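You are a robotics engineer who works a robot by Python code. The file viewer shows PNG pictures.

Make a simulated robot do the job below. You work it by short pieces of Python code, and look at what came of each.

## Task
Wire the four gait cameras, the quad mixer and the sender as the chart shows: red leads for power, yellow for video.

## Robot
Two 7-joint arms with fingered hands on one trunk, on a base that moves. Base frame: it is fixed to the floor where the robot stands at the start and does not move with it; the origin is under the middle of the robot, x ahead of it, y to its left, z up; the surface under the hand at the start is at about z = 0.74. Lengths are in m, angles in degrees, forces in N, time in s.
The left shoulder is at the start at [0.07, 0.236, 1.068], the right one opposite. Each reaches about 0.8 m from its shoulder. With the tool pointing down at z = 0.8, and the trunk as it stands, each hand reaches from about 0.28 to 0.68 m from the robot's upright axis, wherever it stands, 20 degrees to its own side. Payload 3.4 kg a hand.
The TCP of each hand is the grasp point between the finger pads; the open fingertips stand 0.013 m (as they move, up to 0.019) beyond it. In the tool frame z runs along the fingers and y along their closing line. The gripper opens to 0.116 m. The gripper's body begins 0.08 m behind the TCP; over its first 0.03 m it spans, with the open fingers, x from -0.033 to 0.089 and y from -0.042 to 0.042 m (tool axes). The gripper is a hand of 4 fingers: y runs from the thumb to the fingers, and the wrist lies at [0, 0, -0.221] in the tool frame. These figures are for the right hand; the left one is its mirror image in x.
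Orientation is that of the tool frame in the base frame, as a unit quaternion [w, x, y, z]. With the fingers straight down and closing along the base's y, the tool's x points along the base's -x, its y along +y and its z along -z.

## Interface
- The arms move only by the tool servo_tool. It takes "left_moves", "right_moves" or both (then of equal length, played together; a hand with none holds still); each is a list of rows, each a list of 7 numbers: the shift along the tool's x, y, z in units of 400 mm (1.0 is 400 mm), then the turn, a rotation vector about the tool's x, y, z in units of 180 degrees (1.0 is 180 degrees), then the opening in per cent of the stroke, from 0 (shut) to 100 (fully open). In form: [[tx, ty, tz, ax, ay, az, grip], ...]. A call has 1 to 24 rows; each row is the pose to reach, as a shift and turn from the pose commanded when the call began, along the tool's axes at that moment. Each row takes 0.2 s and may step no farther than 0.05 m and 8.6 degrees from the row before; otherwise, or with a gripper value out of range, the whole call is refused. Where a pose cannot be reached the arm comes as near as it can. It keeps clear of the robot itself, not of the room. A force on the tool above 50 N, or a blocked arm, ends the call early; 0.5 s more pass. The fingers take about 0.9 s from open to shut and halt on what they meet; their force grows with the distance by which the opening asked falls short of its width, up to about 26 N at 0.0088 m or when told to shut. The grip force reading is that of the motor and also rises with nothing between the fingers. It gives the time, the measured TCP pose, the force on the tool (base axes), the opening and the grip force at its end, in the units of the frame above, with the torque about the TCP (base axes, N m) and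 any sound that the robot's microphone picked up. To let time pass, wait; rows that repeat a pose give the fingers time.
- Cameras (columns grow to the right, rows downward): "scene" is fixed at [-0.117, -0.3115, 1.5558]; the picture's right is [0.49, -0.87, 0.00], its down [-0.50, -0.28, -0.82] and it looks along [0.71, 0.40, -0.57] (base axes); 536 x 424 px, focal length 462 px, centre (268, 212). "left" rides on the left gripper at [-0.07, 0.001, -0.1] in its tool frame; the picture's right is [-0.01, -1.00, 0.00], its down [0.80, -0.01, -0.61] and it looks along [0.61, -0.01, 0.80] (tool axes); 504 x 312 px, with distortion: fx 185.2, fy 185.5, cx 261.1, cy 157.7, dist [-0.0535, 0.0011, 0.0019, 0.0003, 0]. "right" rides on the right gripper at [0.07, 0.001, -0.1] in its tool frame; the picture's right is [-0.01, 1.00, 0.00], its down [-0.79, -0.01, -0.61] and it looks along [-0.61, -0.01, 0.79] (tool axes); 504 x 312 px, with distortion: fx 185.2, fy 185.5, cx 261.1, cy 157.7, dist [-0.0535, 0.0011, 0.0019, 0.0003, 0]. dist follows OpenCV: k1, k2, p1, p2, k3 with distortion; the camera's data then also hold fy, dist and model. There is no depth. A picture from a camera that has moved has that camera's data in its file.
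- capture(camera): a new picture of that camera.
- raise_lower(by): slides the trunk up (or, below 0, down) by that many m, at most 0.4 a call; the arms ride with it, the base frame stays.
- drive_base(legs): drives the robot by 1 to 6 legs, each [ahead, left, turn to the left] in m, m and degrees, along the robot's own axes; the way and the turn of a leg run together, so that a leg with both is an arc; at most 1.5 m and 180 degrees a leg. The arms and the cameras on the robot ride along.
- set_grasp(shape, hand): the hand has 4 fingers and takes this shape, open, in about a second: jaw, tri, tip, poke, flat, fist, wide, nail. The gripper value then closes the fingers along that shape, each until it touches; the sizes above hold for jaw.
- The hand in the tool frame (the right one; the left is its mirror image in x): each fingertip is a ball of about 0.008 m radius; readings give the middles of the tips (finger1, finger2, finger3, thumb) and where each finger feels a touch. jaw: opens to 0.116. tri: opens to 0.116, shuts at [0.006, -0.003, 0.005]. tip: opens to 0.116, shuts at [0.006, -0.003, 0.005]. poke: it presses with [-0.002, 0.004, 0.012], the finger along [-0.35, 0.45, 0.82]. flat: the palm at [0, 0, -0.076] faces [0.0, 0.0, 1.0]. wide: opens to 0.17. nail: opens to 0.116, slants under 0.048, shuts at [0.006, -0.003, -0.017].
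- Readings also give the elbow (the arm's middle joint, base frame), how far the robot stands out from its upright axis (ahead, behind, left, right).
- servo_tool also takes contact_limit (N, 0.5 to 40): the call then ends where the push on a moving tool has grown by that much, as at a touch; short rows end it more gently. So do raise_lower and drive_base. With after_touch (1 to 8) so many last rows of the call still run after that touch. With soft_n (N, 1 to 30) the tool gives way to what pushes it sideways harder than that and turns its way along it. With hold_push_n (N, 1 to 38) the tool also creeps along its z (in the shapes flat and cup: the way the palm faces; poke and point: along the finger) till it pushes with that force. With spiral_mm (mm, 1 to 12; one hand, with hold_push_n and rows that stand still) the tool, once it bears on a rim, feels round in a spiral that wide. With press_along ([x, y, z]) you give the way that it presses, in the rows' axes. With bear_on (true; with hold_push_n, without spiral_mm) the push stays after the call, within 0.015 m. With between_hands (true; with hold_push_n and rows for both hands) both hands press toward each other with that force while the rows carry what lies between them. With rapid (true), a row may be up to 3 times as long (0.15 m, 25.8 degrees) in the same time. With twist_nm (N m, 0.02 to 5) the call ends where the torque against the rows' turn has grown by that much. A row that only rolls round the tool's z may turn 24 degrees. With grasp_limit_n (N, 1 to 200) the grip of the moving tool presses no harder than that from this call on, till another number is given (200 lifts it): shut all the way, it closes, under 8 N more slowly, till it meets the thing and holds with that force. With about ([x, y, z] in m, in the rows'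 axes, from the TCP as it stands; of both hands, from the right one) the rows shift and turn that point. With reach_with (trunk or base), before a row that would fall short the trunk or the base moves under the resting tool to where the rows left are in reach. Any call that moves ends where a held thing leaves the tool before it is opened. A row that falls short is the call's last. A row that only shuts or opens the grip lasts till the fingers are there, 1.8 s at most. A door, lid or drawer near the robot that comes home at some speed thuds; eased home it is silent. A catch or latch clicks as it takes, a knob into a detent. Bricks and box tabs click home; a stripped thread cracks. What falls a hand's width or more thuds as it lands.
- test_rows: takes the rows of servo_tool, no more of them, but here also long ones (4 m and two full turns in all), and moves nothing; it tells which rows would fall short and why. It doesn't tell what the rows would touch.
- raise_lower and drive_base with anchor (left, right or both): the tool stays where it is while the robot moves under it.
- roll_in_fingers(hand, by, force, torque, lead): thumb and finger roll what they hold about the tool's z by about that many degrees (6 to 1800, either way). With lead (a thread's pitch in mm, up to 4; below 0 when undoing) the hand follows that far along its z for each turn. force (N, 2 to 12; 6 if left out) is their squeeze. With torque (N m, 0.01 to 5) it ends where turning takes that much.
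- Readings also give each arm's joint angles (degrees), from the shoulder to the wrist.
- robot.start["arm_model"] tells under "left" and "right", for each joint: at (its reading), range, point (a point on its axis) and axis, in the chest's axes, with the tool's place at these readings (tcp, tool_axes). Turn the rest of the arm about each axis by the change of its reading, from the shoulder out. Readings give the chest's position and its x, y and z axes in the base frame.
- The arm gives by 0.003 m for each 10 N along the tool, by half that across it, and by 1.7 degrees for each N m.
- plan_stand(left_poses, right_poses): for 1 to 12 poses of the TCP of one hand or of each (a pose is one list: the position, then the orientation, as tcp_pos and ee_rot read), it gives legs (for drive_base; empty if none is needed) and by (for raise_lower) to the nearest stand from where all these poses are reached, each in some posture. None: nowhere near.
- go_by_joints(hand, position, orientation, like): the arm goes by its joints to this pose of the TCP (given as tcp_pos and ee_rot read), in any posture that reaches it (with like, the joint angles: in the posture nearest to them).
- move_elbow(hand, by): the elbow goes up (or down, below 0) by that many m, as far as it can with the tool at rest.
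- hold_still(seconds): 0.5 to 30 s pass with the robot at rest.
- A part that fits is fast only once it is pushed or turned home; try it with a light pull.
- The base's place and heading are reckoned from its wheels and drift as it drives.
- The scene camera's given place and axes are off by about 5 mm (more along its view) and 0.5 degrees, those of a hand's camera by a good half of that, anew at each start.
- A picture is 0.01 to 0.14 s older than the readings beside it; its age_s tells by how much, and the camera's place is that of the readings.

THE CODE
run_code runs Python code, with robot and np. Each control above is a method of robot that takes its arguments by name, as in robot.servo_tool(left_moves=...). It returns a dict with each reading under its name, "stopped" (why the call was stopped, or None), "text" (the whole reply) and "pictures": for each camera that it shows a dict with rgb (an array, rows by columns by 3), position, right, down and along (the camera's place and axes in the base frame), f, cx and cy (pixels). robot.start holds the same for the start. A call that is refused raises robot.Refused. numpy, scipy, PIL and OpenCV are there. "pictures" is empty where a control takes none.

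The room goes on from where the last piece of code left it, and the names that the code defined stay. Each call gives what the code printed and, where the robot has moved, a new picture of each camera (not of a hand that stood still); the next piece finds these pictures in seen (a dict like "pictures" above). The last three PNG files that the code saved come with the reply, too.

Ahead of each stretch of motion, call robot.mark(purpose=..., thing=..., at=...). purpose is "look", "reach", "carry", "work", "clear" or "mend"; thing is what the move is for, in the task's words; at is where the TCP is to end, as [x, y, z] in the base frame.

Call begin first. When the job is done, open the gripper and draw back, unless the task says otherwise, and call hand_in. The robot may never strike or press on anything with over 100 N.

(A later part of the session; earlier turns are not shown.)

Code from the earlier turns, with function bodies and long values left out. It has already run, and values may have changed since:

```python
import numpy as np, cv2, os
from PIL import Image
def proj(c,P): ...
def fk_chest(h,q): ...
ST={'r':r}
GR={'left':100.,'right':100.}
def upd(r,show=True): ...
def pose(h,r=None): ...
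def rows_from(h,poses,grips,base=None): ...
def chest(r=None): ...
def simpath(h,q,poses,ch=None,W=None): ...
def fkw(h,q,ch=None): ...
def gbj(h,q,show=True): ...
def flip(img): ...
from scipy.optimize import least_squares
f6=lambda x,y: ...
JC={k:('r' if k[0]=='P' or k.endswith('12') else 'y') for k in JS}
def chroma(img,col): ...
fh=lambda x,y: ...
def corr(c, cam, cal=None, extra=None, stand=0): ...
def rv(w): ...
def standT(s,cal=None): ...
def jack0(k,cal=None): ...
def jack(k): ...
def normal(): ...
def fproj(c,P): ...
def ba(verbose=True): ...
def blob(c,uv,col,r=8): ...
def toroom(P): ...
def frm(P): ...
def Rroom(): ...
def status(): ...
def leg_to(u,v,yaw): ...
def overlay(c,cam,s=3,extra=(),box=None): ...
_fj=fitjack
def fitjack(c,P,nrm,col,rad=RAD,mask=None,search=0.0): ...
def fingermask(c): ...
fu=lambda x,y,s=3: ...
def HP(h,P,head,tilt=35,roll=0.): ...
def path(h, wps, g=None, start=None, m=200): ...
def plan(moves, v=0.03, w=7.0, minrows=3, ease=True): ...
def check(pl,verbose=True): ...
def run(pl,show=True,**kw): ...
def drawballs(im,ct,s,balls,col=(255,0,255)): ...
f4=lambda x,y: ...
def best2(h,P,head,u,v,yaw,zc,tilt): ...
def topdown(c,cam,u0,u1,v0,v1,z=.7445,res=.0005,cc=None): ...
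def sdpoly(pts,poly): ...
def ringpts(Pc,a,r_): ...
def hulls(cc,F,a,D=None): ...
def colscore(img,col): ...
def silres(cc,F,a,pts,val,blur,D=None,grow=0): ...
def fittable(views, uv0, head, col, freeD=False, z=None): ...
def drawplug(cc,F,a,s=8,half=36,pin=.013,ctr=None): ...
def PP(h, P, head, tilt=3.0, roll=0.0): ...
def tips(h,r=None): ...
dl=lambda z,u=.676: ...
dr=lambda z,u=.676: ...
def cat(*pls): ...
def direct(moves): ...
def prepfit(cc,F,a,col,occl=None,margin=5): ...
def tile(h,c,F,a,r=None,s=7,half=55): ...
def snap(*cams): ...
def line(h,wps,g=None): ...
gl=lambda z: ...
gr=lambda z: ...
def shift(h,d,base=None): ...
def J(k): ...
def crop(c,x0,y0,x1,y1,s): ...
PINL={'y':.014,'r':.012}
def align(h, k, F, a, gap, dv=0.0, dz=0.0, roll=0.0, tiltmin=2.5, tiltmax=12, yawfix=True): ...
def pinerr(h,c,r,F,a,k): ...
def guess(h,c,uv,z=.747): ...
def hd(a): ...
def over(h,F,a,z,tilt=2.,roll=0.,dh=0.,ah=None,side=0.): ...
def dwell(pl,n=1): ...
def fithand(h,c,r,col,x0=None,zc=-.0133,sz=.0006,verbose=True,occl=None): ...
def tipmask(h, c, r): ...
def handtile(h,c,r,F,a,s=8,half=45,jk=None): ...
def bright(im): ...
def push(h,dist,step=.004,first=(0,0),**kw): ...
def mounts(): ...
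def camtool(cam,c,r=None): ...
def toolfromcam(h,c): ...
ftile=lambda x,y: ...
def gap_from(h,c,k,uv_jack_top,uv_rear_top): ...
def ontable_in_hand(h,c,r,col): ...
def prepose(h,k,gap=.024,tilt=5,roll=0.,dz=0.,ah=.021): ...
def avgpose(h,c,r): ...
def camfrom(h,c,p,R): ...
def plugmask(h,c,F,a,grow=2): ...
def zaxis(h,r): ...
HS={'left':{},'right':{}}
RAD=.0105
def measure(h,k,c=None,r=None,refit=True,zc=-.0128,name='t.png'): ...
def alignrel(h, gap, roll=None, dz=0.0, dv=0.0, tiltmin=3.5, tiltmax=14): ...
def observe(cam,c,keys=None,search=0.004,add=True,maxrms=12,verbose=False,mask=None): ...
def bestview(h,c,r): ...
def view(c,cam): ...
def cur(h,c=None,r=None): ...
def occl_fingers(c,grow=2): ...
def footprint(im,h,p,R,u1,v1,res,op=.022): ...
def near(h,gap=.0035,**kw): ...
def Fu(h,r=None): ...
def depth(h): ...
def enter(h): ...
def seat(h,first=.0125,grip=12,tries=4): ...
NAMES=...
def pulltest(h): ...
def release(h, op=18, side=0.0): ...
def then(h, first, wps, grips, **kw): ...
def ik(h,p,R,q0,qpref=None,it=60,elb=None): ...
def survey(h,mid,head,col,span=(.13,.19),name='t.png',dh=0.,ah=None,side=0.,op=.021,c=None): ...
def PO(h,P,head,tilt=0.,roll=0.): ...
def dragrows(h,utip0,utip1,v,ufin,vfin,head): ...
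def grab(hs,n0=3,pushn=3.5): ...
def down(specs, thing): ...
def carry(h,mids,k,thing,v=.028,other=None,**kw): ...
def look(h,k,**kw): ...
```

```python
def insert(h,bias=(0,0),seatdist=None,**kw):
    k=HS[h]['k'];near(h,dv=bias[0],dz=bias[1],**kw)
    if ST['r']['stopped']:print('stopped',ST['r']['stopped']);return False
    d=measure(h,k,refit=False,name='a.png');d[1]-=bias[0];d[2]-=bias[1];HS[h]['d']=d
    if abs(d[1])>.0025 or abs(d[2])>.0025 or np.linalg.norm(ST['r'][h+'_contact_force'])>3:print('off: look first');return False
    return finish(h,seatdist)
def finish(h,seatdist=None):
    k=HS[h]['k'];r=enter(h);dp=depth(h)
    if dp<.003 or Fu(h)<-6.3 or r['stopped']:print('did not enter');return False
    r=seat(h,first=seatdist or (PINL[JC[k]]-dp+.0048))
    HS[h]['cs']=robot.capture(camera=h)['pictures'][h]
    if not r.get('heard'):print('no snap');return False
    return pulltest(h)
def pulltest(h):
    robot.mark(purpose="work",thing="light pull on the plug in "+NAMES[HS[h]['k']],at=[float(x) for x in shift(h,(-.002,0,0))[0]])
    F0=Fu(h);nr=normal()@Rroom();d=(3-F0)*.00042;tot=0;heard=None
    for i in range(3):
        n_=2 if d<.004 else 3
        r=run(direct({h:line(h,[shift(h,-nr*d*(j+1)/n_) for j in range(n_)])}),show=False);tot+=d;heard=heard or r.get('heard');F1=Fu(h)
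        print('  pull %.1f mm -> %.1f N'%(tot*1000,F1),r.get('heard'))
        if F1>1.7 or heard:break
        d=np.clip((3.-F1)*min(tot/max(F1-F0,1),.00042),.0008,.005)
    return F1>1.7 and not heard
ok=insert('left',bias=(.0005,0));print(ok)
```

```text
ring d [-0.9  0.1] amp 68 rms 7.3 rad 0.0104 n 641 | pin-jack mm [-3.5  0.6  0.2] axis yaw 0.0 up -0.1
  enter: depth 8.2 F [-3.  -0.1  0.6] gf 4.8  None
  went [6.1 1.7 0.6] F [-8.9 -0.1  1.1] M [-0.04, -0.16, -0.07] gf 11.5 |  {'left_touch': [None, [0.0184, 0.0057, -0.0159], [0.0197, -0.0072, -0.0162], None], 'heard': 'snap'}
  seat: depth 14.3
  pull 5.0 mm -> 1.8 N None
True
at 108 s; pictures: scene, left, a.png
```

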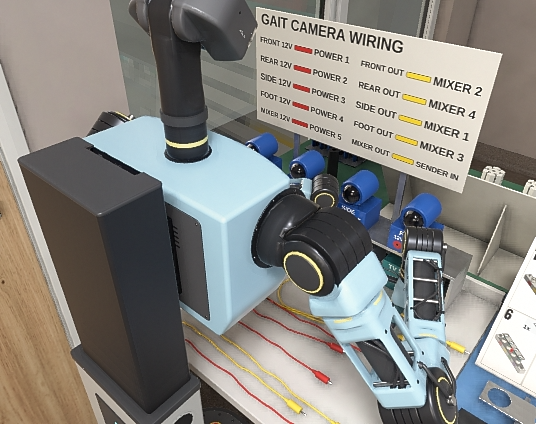

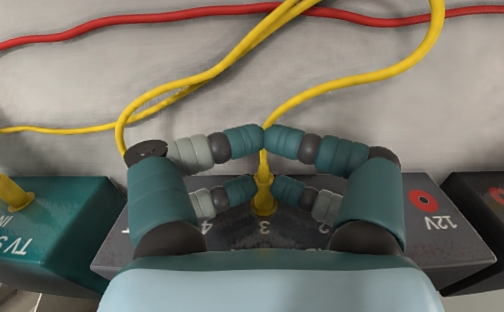

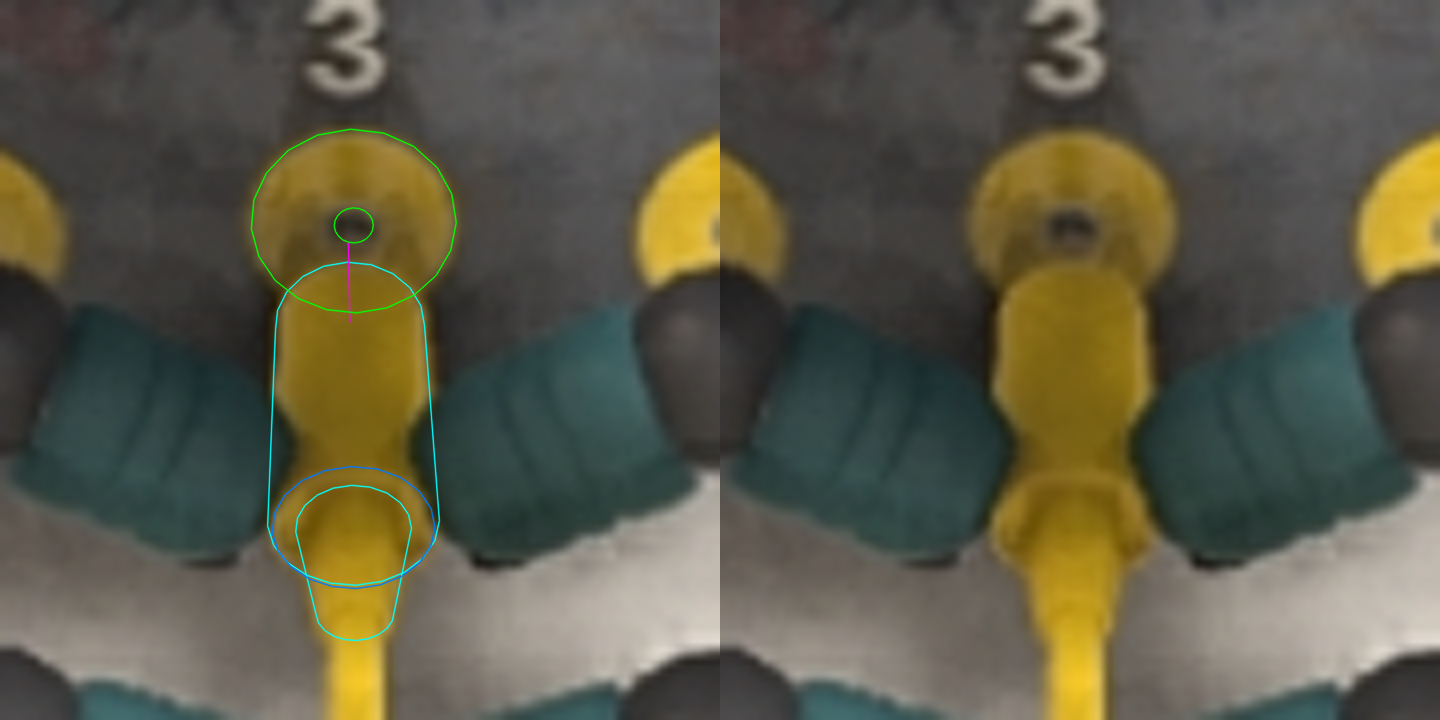

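```python
cs=HS['left']['cs'];Image.fromarray(bright(crop(cs,218,155,308,245,8))).save('t.png')
def leave(h,wps,grips,v=.04,other=None,thing=None,op=18):
    pl=then(h,release(h,op),wps,grips,v=v)
    if other:
        n_=len(pl[h][0]);po=plan(other,minrows=n_,v=.045,w=7.5);m=len(next(iter(po.values()))[0])
        if m>n_:pl=dwell(pl,m-n_)
        pl.update(po)
    ok=check(pl);assert ok
    robot.mark(purpose="clear",thing="plug in "+NAMES[HS[h]['k']]+(", on to "+thing if thing else ""),at=[float(x) for x in wps[-1][0]]);return run(pl)
r=leave('left',[PP('left',(.712,.21,.812),5,5),PP('left',(.68,.39,.81),45,3,-3),PP('left',(.641,.556,.785),91,0)],[20,20,20],thing="the first red lead")
```

```text
sim left 19 rows end q [ -7  50  -3 110  49 -94  18] margins [ 59  31  88  26 115  12 135] err 0.0000 elbow v 0.41..0.60 zmin 0.95
Traceback (most recent call last):
  File "code88", line 11, in <module>
    r=leave('left',[PP('left',(.712,.21,.812),5,5),PP('left',(.68,.39,.81),45,3,-3),PP('left',(.641,.556,.785),91,0)],[20,20,20],thing="the first red lead")
  File "code88", line 9, in leave
    ok=check(pl);assert ok
                        ^^
AssertionError
at 108 s; pictures: t.png
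```

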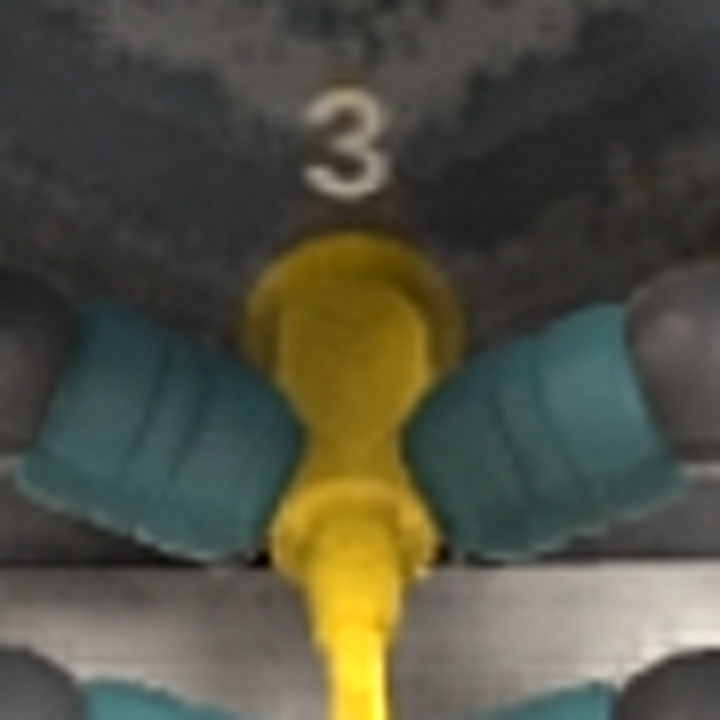

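```python
FL,aL=survey('left',(.640,.566),92,'r',c=seen['left'],name='l.png')
Rv=cur('right');Image.fromarray(topdown(Rv,'right',.5,.78,-.26,.12,res=.0004)).save('r.png')
```

```text
Traceback (most recent call last):
  File "code81", line 3, in survey
    cv=cur(h,c);F,a=fittable([(h,cv)],mid,head,col);HS[h]['tF'],HS[h]['ta'],HS[h]['cv']=F,a,cv
                    ~~~~~~~~^^^^^^^^^^^^^^^^^^^^^^^
  File "code25", line 43, in fittable
    s=least_squares(res,x,x_scale=[.001,.001,.03,.3]+[.001]*(3*freeD),loss='soft_l1',f_scale=.15,diff_step=None,max_nfev=25);x=s.x
  File "code25", line 42, in res
    F,a,D=un(x);return np.concatenate([silres(cc,F,a,p[0],p[1],BL[cam]*(2 if mg==8 else 1),D,x[3]) for (cam,cc),p in zip(cs_,pp)]+[[(x[3]-.3)*(20 if freeD else 2)]])
                                       ~~~~~~^^^^^^^^^^^^^^^^^^^^^^^^^^^^^^^^^^^^^^^^^^^^^^^^^^^^^
  File "code25", line 28, in silres
    lo,hi=np.percentile(val,[25,85]);return m-np.clip((val-lo)/(hi-lo),-.05,1.05)
          ~~~~~~~~~~~~~^^^^^^^^^^^^^
IndexError: index -1 is out of bounds for axis 0 with size 0
at 108 s; pictures: none, as the robot has not moved
```

```python
ps,g=release('left');ps.append(PP('left',(.722,.18,.812),2,5));g.append(20)
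robot.mark(purpose="clear",thing="plug in MIXER 3",at=[float(x) for x in ps[-1][0]])
run(direct({'left':(ps,g)}),show=False)
robot.mark(purpose="reach",thing="first red lead, left plug",at=[float(x) for x in PP('left',(.641,.556,.785),91,0)[0]])
upd(robot.raise_lower(by=0.085,anchor='both'))
wl=[PP('left',(.68,.39,.81),45,2),PP('left',(.641,.556,.785),91,0)]
pl=plan({'left':(wl,[20,20])},v=.04)
if check(pl):run(pl)
```

```text
t 112.5 stopped: None | base [0.3015, 0.111, -10.4] chest [0.3005, 0.109, 1.2538] {}
  left uvz [0.705  0.1812 0.792 ] q [ 33  10 -61  82  29 -88 -32] elb [0.501 0.423 1.03 ] F [-0.9 -0.2 -0.2] open 0.0232 gf 0.1
  right uvz [ 0.6511 -0.1002  0.7807] q [  0  34 -22 105  30 -92  15] elb [ 0.37  -0.217  1.019] F [-0.6 -0.  -0.5] open 0.0224 gf 0.1
  sim left 14 rows end q [ -4  49 -16  97  46 -79  17] margins [ 62  36  87  40 118  24 141] err 0.0000 elbow v 0.43..0.60 zmin 1.03
at 112 s; pictures: scene, left
```

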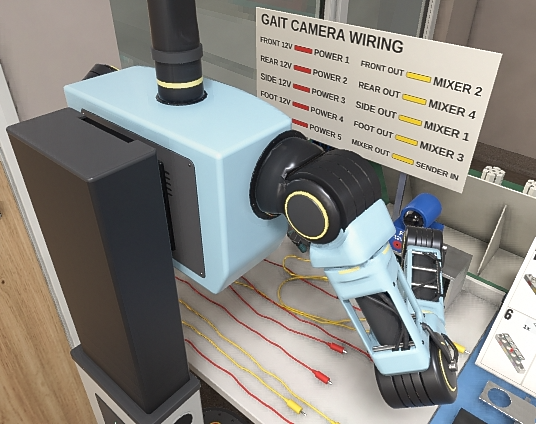

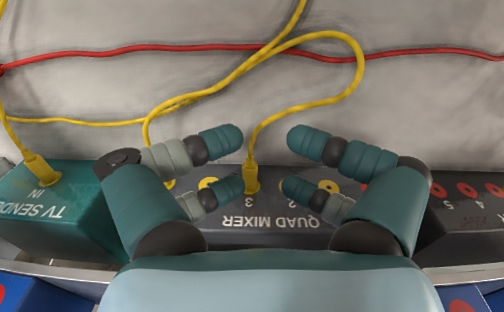

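```python
def elbowdown(h,dz,q=None):
    # posture with the elbow dz lower (model)
    q=np.array(q if q is not None else ST['r'][h+'_joint angles'],float);p,R,pts,ax=fk_chest(h,q);z0=pts[3][2]
    for i in range(200):
        pp,RR,pts,ax=fk_chest(h,q)
        if abs(pts[3][2]-z0)>=abs(dz):break
        Jm=np.r_[np.cross(ax,pp-pts).T,ax.T];nv=np.linalg.svd(Jm)[2][-1];s=np.sign((fk_chest(h,q+nv*.5)[2][3][2]-pts[3][2])*dz);q=ik(h,p,R,q+s*nv,None,3)[0]
    return q
for dz in(-.015,-.025):
    q=elbowdown('left',dz);Q=simpath('left',q,pl['left'][0]+[PP('left',(.64,.59,.77),91,0),PP('left',(.635,.62,.77),91,0)]);print(dz,np.round(q),np.round(Q[-3][0]),toroom(Q[-3][2]),toroom(Q[-1][2]))
```

```text
-0.015 [ 27.   6. -52.  82.  21. -91. -39.] [ -7.  33.  -1.  97.  32. -88.   5.] [0.3383 0.5437 1.022 ] [0.339  0.5602 1.0332]
-0.025 [ 22.   2. -45.  82.  13. -93. -45.] [ -6.  20.   8.  97.  21. -93.  -5.] [0.3393 0.4964 0.998 ] [0.3437 0.5188 1.008 ]
at 112 s; pictures: none, as the robot has not moved
```

```python
upd(robot.move_elbow(hand='left',by=-0.018),False)
pl=plan({'left':(wl,[20,20])},v=.04)
if check(pl):
    run(pl);FL,aL=survey('left',(.640,.566),92,'r',name='l.png')
    Rv=cur('right');Image.fromarray(topdown(Rv,'right',.5,.78,-.26,.12,res=.0004)).save('r.png')
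```

```text
sim left 14 rows end q [ -7  35  -3  97  34 -87   7] margins [ 59  32  95  40 130  21 136] err 0.0000 elbow v 0.42..0.55 zmin 1.01
t 117.4 stopped: None | base [0.3015, 0.111, -10.4] chest [0.3013, 0.1105, 1.2528] {"left joints allow a turn about the tool's z of": [200.0, -180.0]}
  left uvz [0.6391 0.5367 0.7672] q [ -8  34  -1  98  33 -88   6] elb [0.334 0.545 1.025] F [ 0.1 -1.3  0. ] open 0.0232 gf 0.1
  right uvz [ 0.6511 -0.0998  0.781 ] q [  0  34 -22 105  30 -92  15] elb [ 0.372 -0.217  1.022] F [-0.6 -0.7 -0.2] open 0.0224 gf 0.0
  miss left [-2.2 -0.3 -0.8] mm [-0.  -0.   0.3]
  plug mid (0.6414, 0.5545) head 88.7 grow -0.34 rms 0.077 []
at 117 s; pictures: scene, left, l.png, r.png
```

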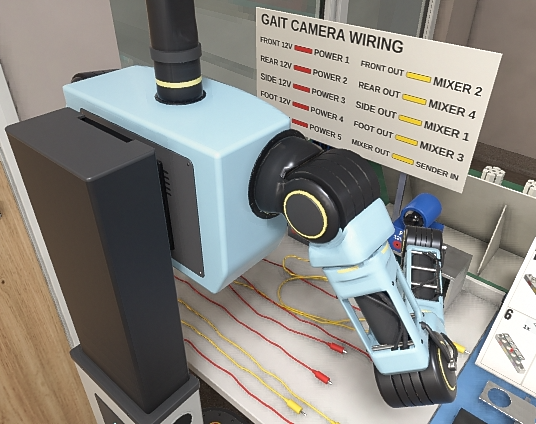

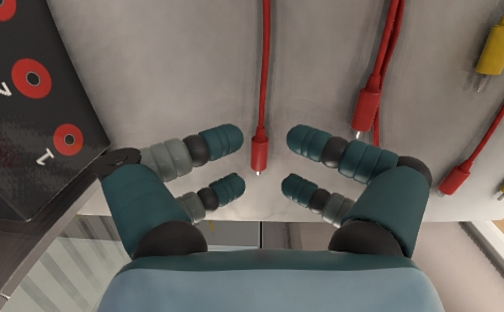

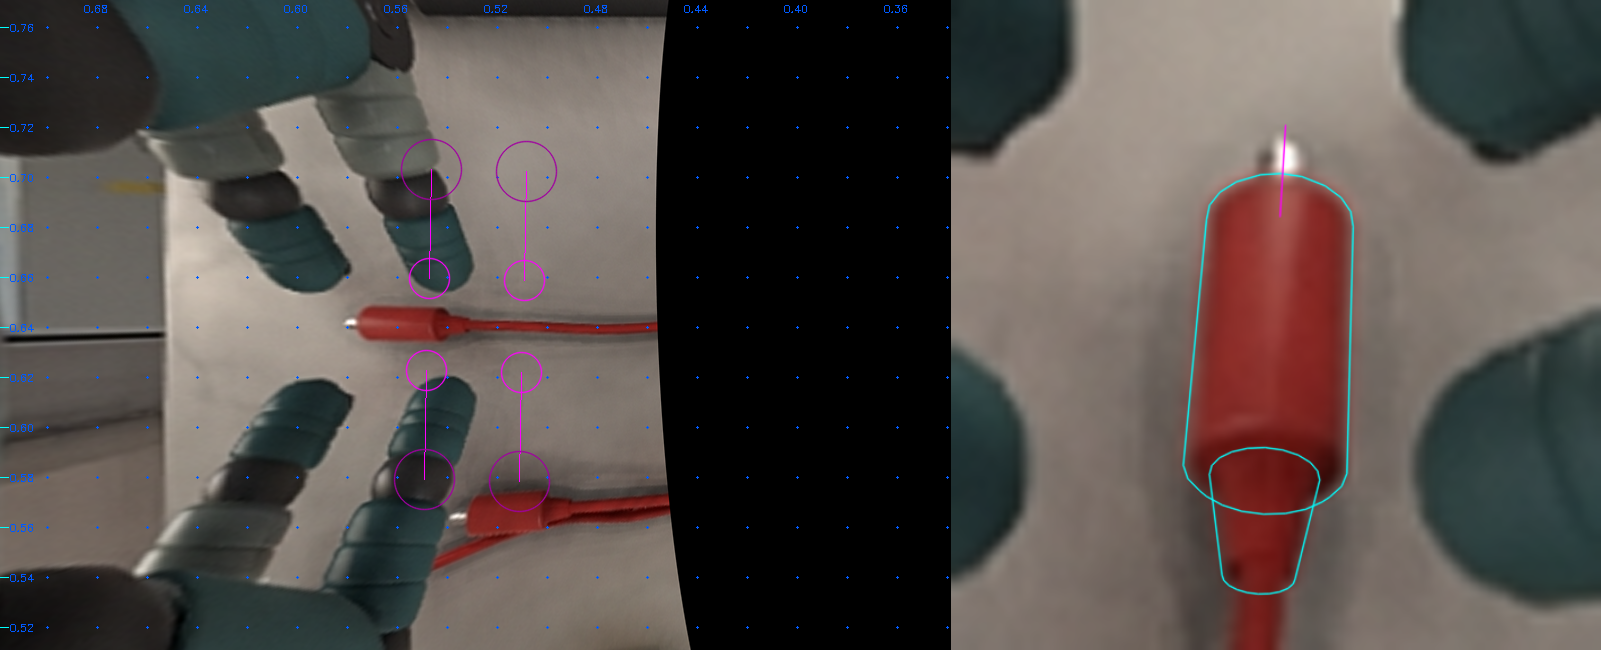

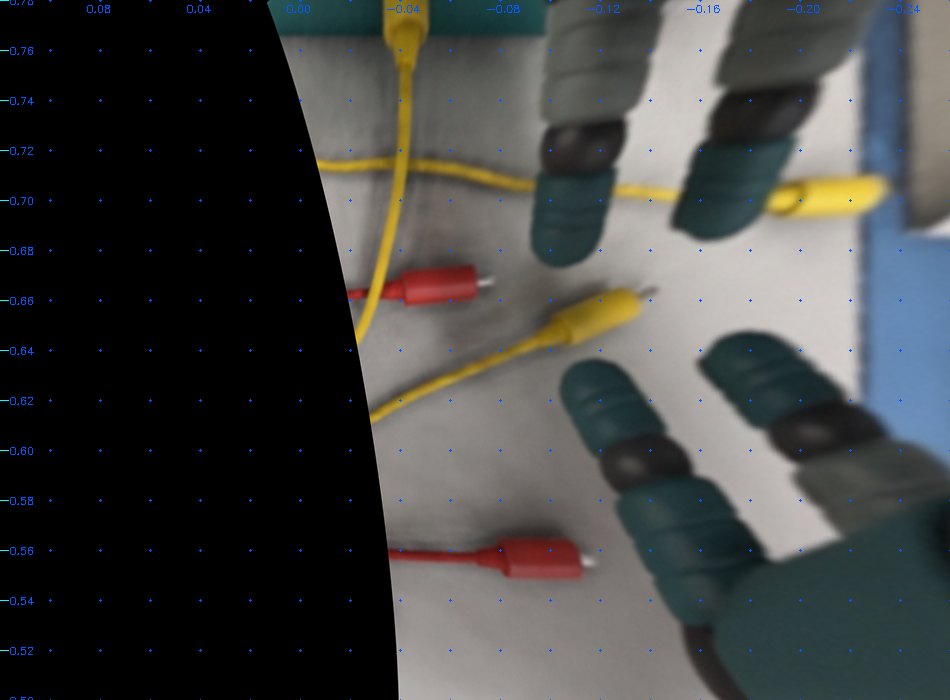

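```python
PINL['r']=.009
down({'left':dict()},"first red lead, left plug")
if grab(['left']):
    wl=[shift('left',(0,.006,.008)),shift('left',(-.002,.035,.014)),shift('left',(-.004,.066,.014))]
    wr=[PP('right',(.653,-.10,.802),-81,0),PP('right',(.654,-.04,.803),-86,0),PP('right',(.656,.008,.792),-88,0)]
    pl=dwell(plan({'left':line('left',wl),'right':line('right',wr,19)},v=.02,minrows=7))
    if check(pl):
        robot.mark(purpose="work",thing="first red lead: draw its right plug out from under the yellow cable",at=[float(x) for x in wl[-1][0]]);run(pl)
```

```text
left tips z [0.7485 0.7505 0.7504 0.7484] y [ 0.0084  0.0121 -0.0136 -0.0061] F [1.0, 0.7, 3.5] gf 4.5 open 0.0 zaxis -0.01353203125 [None, [0.0188, 0.0058, -0.0162], [0.0185, -0.0071, -0.0155], None] None 121.0
  sim left 9 rows end q [ -7  37   1  87  37 -82  -4] margins [ 59  55 142  52 127  31 168] err 0.0000 elbow v 0.54..0.56 zmin 1.02
  sim right 9 rows end q [  7  17 -33  99  18 -96  32] margins [ 67  40 114  38 134  18 140] err 0.0000 elbow v -0.21..-0.14 zmin 0.99
t 123.2 stopped: None | base [0.3015, 0.111, -10.4] chest [0.3005, 0.1118, 1.2537] {'left_touch': [None, [0.0178, 0.0057, -0.0158], [0.0189, -0.0066, -0.0166], None], "left joints allow a turn about the tool's z of": [180.0, -220.0], "right joints allow a turn about the tool's z of": [100.0, -240.0]}
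  left uvz [0.6376 0.5948 0.745 ] q [ -7  37   1  88  38 -82  -4] elb [0.339 0.564 1.035] F [-0.6 -0.5  0.5] open 0.0 gf 4.7
  right uvz [0.6562 0.0282 0.7774] q [  7  17 -33 100  18 -96  32] elb [ 0.4   -0.139  0.99 ] F [ 0.   0.  -0.4] open 0.0224 gf 0.1
  miss left [ 0.8  0.3 -1.3] mm [-0.1  0.1 -0. ]
  miss right [0.8 1.2 2.4] mm [-0.1  0.1  0.1]
at 123 s; pictures: scene, right, left
```

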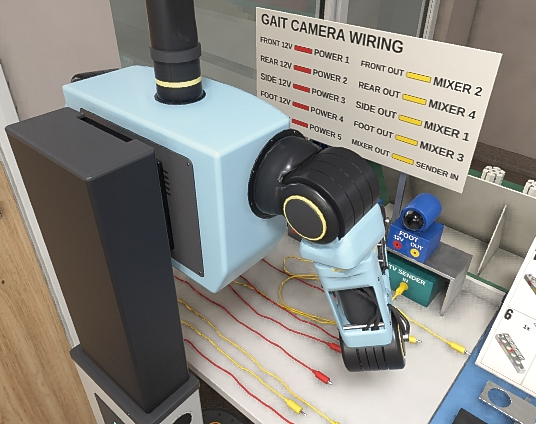

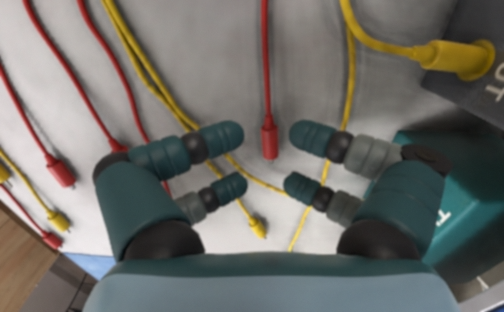

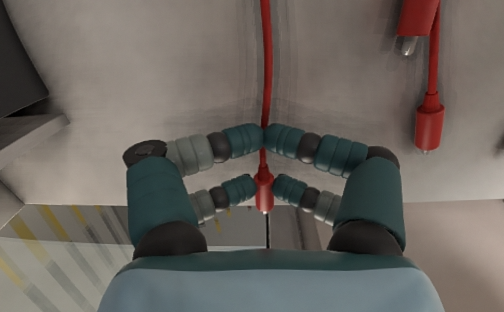

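```python
FR,aR=survey('right',guess('right',cur('right',seen['right']),(270,143)),-88,'r',c=seen['right'])
```

```text
plug mid (0.6611, 0.0139) head -84.9 grow -0.21 rms 0.062 []
at 123 s; pictures: t.png
```

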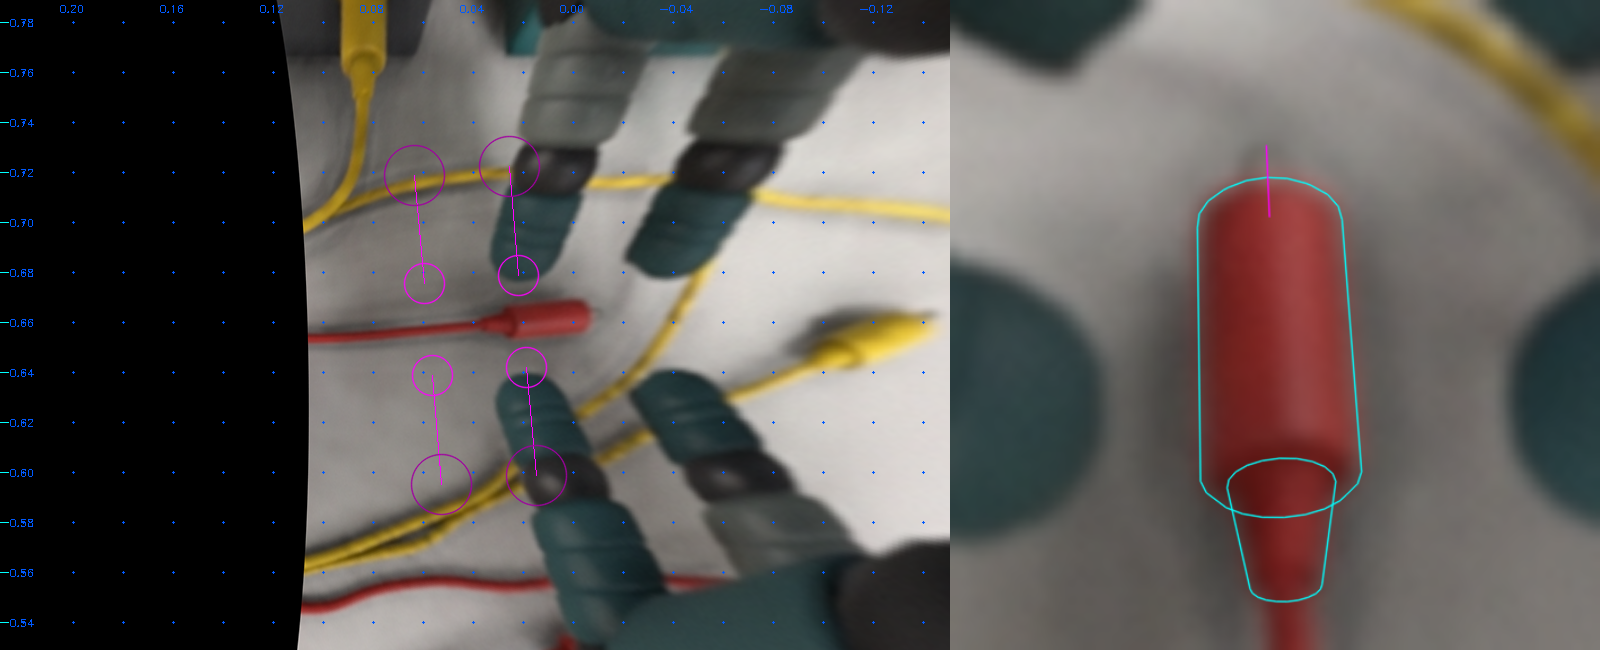

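```python
def carry2(spec,thing,v=.028):
    mv={}
    for h,(mids,k,kw) in spec.items():
        mv[h]=line(h,mids+[prepose(h,k,**{'tilt':4,'dz':-.002,**kw}) if isinstance(k,str) else k]);HS[h]['roll']=kw.get('roll',0.)
    pl=dwell(plan(mv,v=v));ok=check(pl);assert ok
    robot.mark(purpose="carry",thing=thing,at=[float(x) for x in pl['right'][0][-1][0]]);return run(pl)
down({'right':dict(dh=2)},"first red lead, right plug")
if grab(['right']):
    carry2({'left':([shift('left',(0,-.018,.008)),PP('left',(.65,.535,.785),68,1),PP('left',(.678,.45,.79),22,3)],'P4',{}),
            'right':([shift('right',(0,.003,.014)),PP('right',(.664,.025,.81),-66,1),PP('right',(.68,.012,.865),-22,3)],'T12',{})},"first red lead to POWER 4 and FOOT 12V")
```

```text
right tips z [0.7482 0.7489 0.7485 0.7483] y [ 0.0077  0.011  -0.0122 -0.0054] F [-0.1, -0.3, 2.2] gf 5.2 open 0.0012 zaxis -0.014916666666666672 [None, [-0.0181, 0.0076, -0.0165], [-0.0183, -0.0069, -0.017], None] None 126.8
  sim left 17 rows end q [ 13  35 -36  92  34 -80 -60] margins [ 59  58 111  42 127  29 112] err 0.0000 elbow v 0.54..0.56 zmin 1.03
  sim right 17 rows end q [ 26  35 -45 108  41 -97 -43] margins [ 75  38 102  33 123  14 129] err 0.0000 elbow v -0.21..-0.13 zmin 0.99
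t 130.8 stopped: None | base [0.3015, 0.111, -10.4] chest [0.302, 0.1105, 1.2532] {'left_touch': [None, [0.0184, 0.0053, -0.0158], [0.0192, -0.0068, -0.0158], None], 'right_touch': [None, [-0.0177, 0.0071, -0.0152], [-0.0181, -0.0069, -0.0161], None], "left joints allow a turn about the tool's z of": [130.0, -200.0], "right joints allow a turn about the tool's z of": [210.0, -140.0]}
  left uvz [0.697 0.41  0.756] q [ 13  36 -36  93  35 -80 -60] elb [0.409 0.545 1.035] F [0.3 0.3 0.6] open 0.0 gf 5.1
  right uvz [ 0.6972 -0.0036  0.8633] q [ 26  35 -45 108  41 -98 -42] elb [ 0.463 -0.213  1.054] F [-0.1 -0.9 -0.7] open 0.0008 gf 4.6
  miss left [-0.2 -0.3  1. ] mm [-0.3 -0.2  0.2]
  miss right [ 0.6 -1.   0.5] mm [-0.   0.4 -0.2]
at 131 s; pictures: scene, right, left
```

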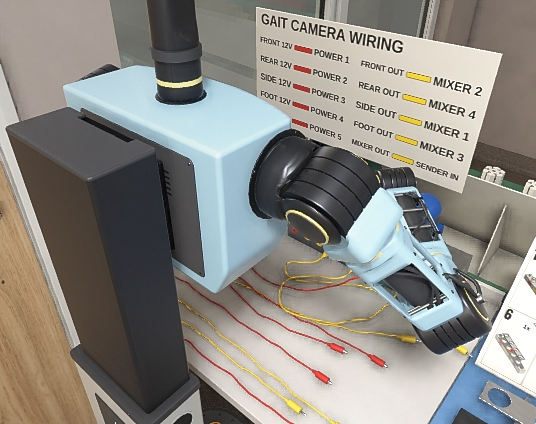

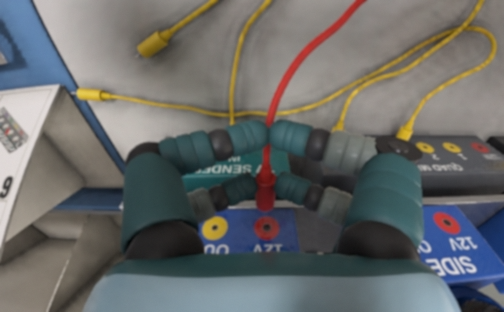

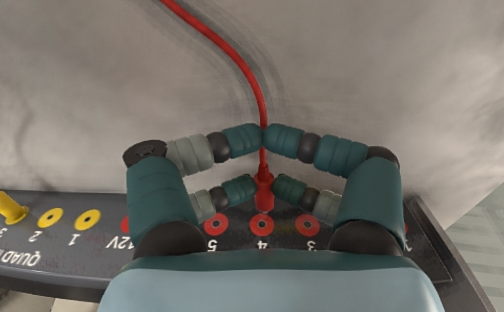

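```python
look('left','P4',name='l.png');look('right','T12',name='r.png')
```

```text
in hand left ahead 22.9 y -1.4 z -14.3 yaw -3.1 pitch(down) 2.6 grow -0.02 rms 0.074 touch [[0.0184, 0.0053, -0.0158], [0.0192, -0.0068, -0.0158]]
  axis z from touch -0.013709191176470592
  ring d [-0.3 -0.5] amp 106 rms 9.0 rad 0.0106 n 735 | pin-jack mm [-22.8   2.6   1.3] axis yaw 3.2 up 1.5
  in hand right ahead 23.1 y 0.8 z -14.2 yaw -0.6 pitch(down) 7.1 grow -0.21 rms 0.084 touch [[-0.0177, 0.0071, -0.0152], [-0.0181, -0.0069, -0.0161]]
  axis z from touch -0.012302173913043482
  ring d [-0.1  0.9] amp 104 rms 6.7 rad 0.0106 n 857 | pin-jack mm [-21.2  -1.2  -3.6] axis yaw -0.7 up -3.6
at 131 s; pictures: l.png, r.png
```

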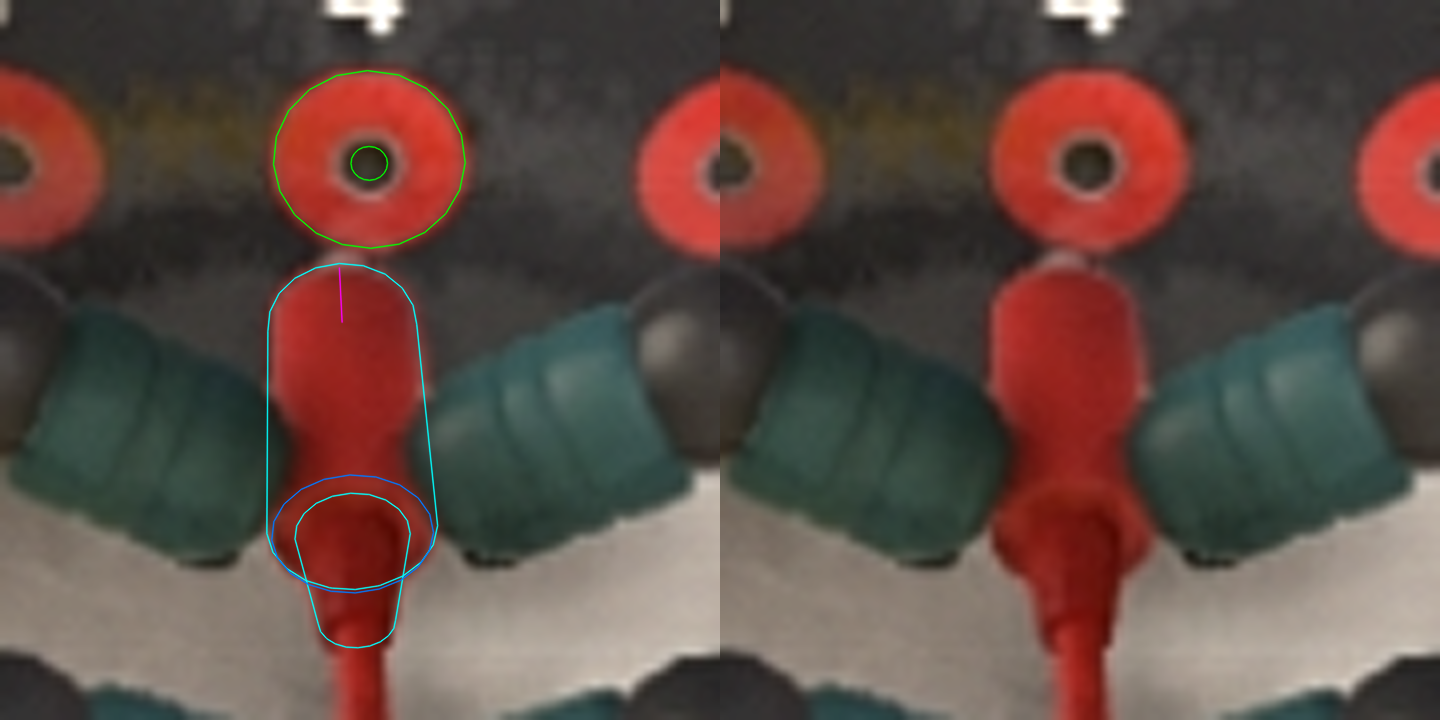

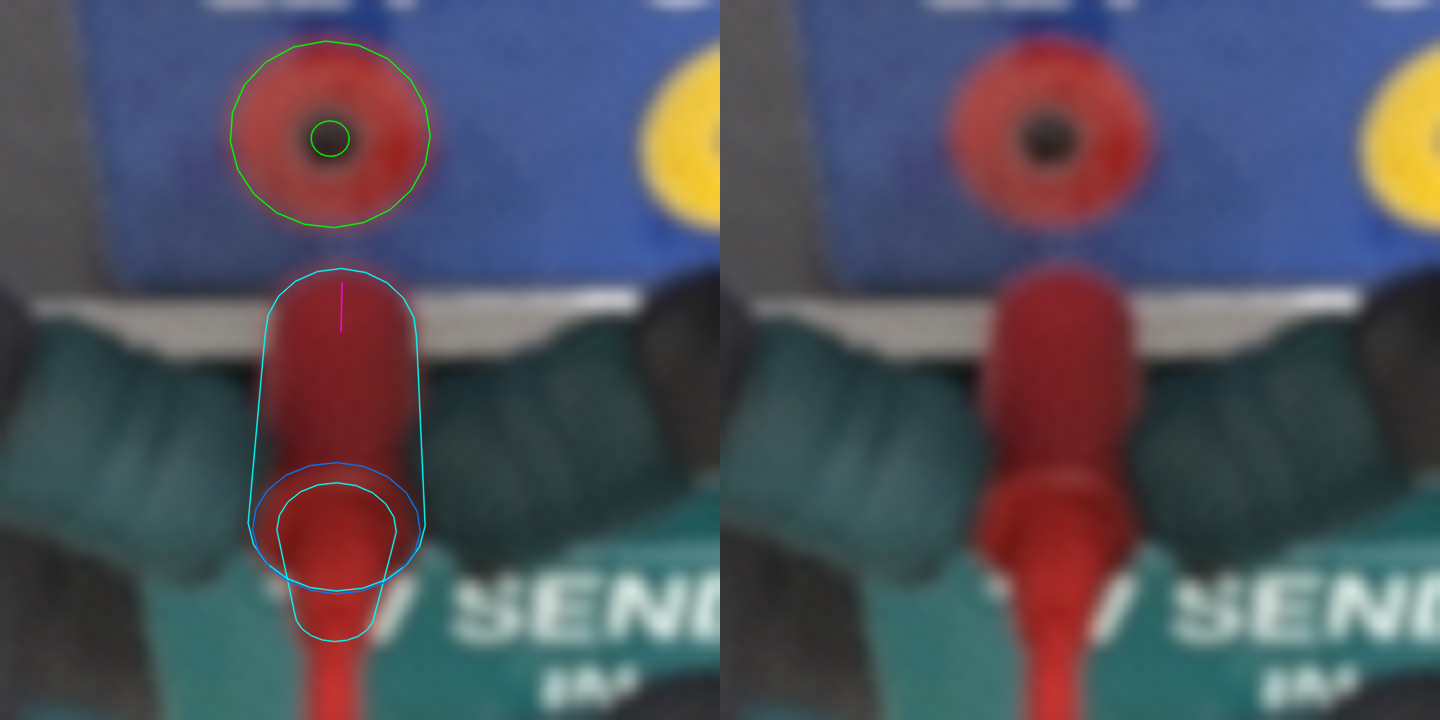

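```python
def enter(h):
    S_=HS[h];d=S_['d'];S_['p0']=pose(h)[0];col=JC[S_['k']]
    robot.mark(purpose="work",thing="push the plug into "+NAMES[S_['k']],at=[float(x) for x in shift(h,(-d[0]+PINL[col],0,0))[0]])
    nr=normal()@Rroom();tot=-d[0]+(.0075 if col=='y' else .0055);c_=np.array([0,-d[1],-d[2]])
    ds=[min(.001,-d[0]*.3)]+list(np.linspace(-d[0]*.8,tot,4))
    r=run(direct({h:line(h,[shift(h,nr*x+c_) for x in ds])}),show=False,contact_limit=7)
    print('  enter: depth %.1f F'%(depth(h)*1000),np.round(np.array(r[h+'_contact_force'])@Rroom(),1),'gf',r[h+'_grasp_force'],(r['stopped'] or '')[:40],r.get('heard'))
    return r
def finish(h,seatdist=None):
    k=HS[h]['k'];r=enter(h);dp=depth(h)
    if dp<(.003 if JC[k]=='y' else .0022) or Fu(h)<-6.3 or r['stopped']:print('did not enter');return False
    r=seat(h,first=seatdist or (PINL[JC[k]]-dp+.0052))
    HS[h]['cs']=robot.capture(camera=h)['pictures'][h];Image.fromarray(np.hstack([np.array(Image.open('a.png')),bright(crop(HS[h]['cs'],218,155,308,245,8))])[::2,::2]).save('a.png')
    if not r.get('heard'):print('no snap');return False
    return pulltest(h)
ok=insert('left',bias=(.0005,0));print(ok)
```

```text
ring d [-0.7  1.5] amp 58 rms 9.7 rad 0.0097 n 663 | pin-jack mm [-4.4  0.6 -1.7] axis yaw 0.1 up 0.8
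  enter: depth 4.5 F [-5.9 -0.8  0. ] gf 5.0  None
  went [5.1 2.2 0.4] F [-14.   -0.1   1.5] M [-0.03, -0.27, -0.04] gf 12.1 |  {'left_touch': [None, [0.0184, 0.006, -0.0173], [0.0187, -0.0051, -0.0162], None], 'right_touch': [None, [-0.0179, 0.0073, -0.0162], [-0.0192, -0.0069, -0.0163], None], 'heard': 'snap'}
  seat: depth 9.6
  pull 7.1 mm -> -1.6 N None
  pull 9.1 mm -> 2.9 N None
True
at 136 s; pictures: scene, left, a.png
```

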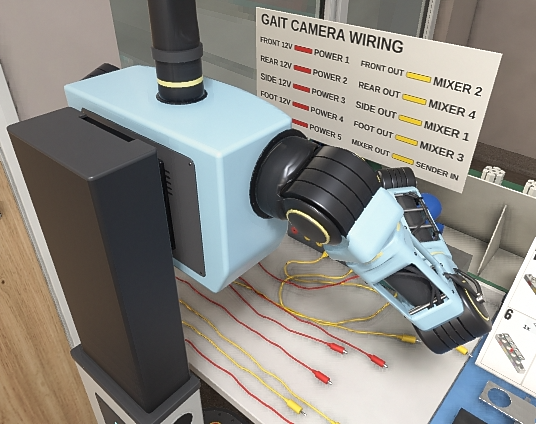

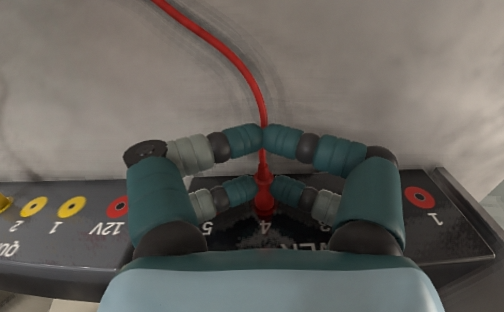

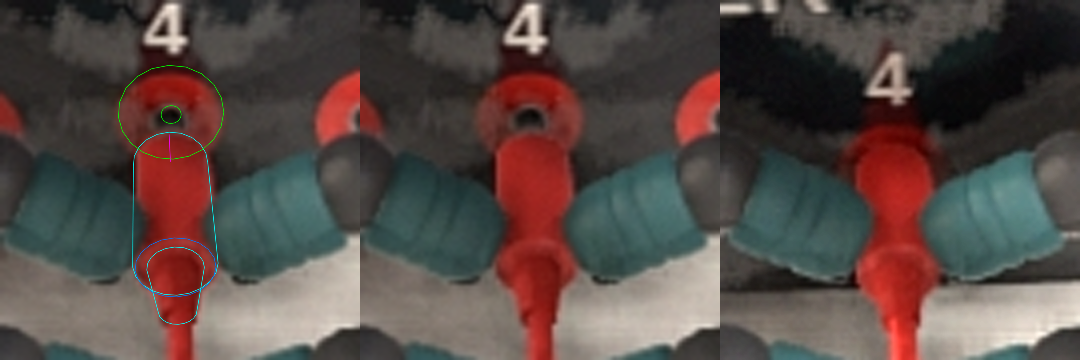

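```python
r=leave('left',[PP('left',(.70,.43,.815),12,4),PP('left',(.61,.50,.81),60,1),PP('left',(.532,.572,.79),105,0)],[20,20,20],thing="the second red lead")
```

```text
sim left 21 rows end q [-34  34  12 115  35 -83  19] margins [ 32  55 110  28 127  27 106] err 0.0000 elbow v 0.53..0.58 zmin 1.04
t 141.3 stopped: None | base [0.3015, 0.111, -10.4] chest [0.3002, 0.1106, 1.254] {'right_touch': [None, [-0.0183, 0.0061, -0.0159], [-0.0174, -0.0056, -0.0158], None], "left joints allow a turn about the tool's z of": [220.0, -150.0]}
  left uvz [0.5349 0.5542 0.7744] q [-34  32  14 115  34 -85  17] elb [0.232 0.547 1.046] F [0.1 0.  0.1] open 0.0229 gf 0.1
  right uvz [ 0.6962 -0.0033  0.8614] q [ 26  35 -45 108  41 -98 -43] elb [ 0.463 -0.213  1.053] F [-0.7  0.3  0.5] open 0.0007 gf 4.7
  miss left [-2.   0.5  1.4] mm [0.1 0.1 0. ]
at 141 s; pictures: scene, left
```

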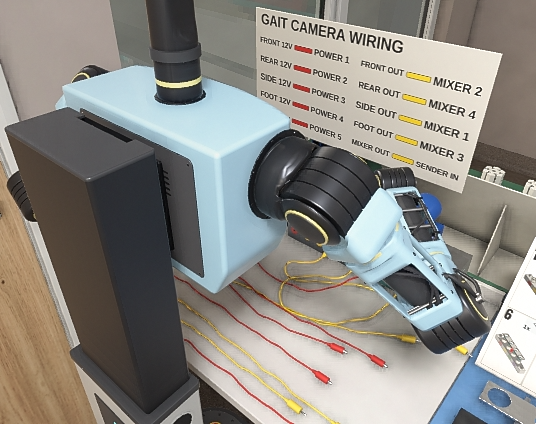

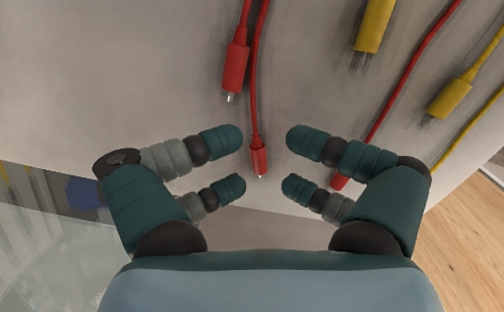

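```python
def fitjack(c,P,nrm,col,rad=RAD,mask=None,search=0.0):
    f=_fj(c,P,nrm,col,rad,mask,search)
    if f is None or mask is None:return f
    # with a plug in front: refine on the outer edge only, with the radius fixed
    e1=np.cross([0,0,1.],nrm);e2=np.array([0,0,1.]);sc=colscore(c['rgb'],col).astype(np.float32);pts=[];rs=np.arange(.006,.015,.00025);d0=f['d']*np.array([1,.5])
    for t in np.radians(np.arange(0,360,8)):
        dr=np.cos(t)*e1+np.sin(t)*e2;uv=fproj(c,P+d0[0]*e1+d0[1]*e2+rs[:,None]*dr).astype(np.float32)
        if mask[np.round(uv[:,1]).astype(int).clip(0,311),np.round(uv[:,0]).astype(int).clip(0,503)][6:].any():continue
        v=cv2.remap(sc,uv[None,:,0],uv[None,:,1],cv2.INTER_LINEAR)[0];hi=v[5:11].mean();lo=v[-6:].mean()
        if hi-lo<.15:continue
        i=10+np.argmax(v[10:]<(hi+lo)/2);rr_=rs[i-1]+.00025*np.clip((v[i-1]-(hi+lo)/2)/(v[i-1]-v[i]+1e-9),0,1);pts.append(d0+rr_*np.array([np.cos(t),np.sin(t)]))
    if len(pts)<12:return f
    pts=np.array(pts);s=least_squares(lambda x:np.r_[np.linalg.norm(pts-x[:2],axis=1)-x[2],(x[2]-.0106)*4]*1000,[*d0,.0106],x_scale=.001,loss='soft_l1',f_scale=.3)
    f=dict(f);f.update(d=s.x[:2],rad=s.x[2],uv=proj(c,P+s.x[0]*e1+s.x[1]*e2),n=len(pts),rms=float(np.sqrt(np.mean(s.fun**2))));return f
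measure('right','T12',zc=-.0138,name='r.png')
```

```text
in hand right ahead 22.8 y 0.9 z -13.7 yaw -0.0 pitch(down) 7.8 grow -0.05 rms 0.089 touch [[-0.0183, 0.0061, -0.0159], [-0.0174, -0.0056, -0.0158]]
  axis z from touch -0.013520353982300892
  ring d [-0.1 -0.8] amp 111 rms 0.1 rad 0.0108 n 41 | pin-jack mm [-22.3  -0.6  -3.9] axis yaw -0.1 up -4.3
at 141 s; pictures: r.png
```

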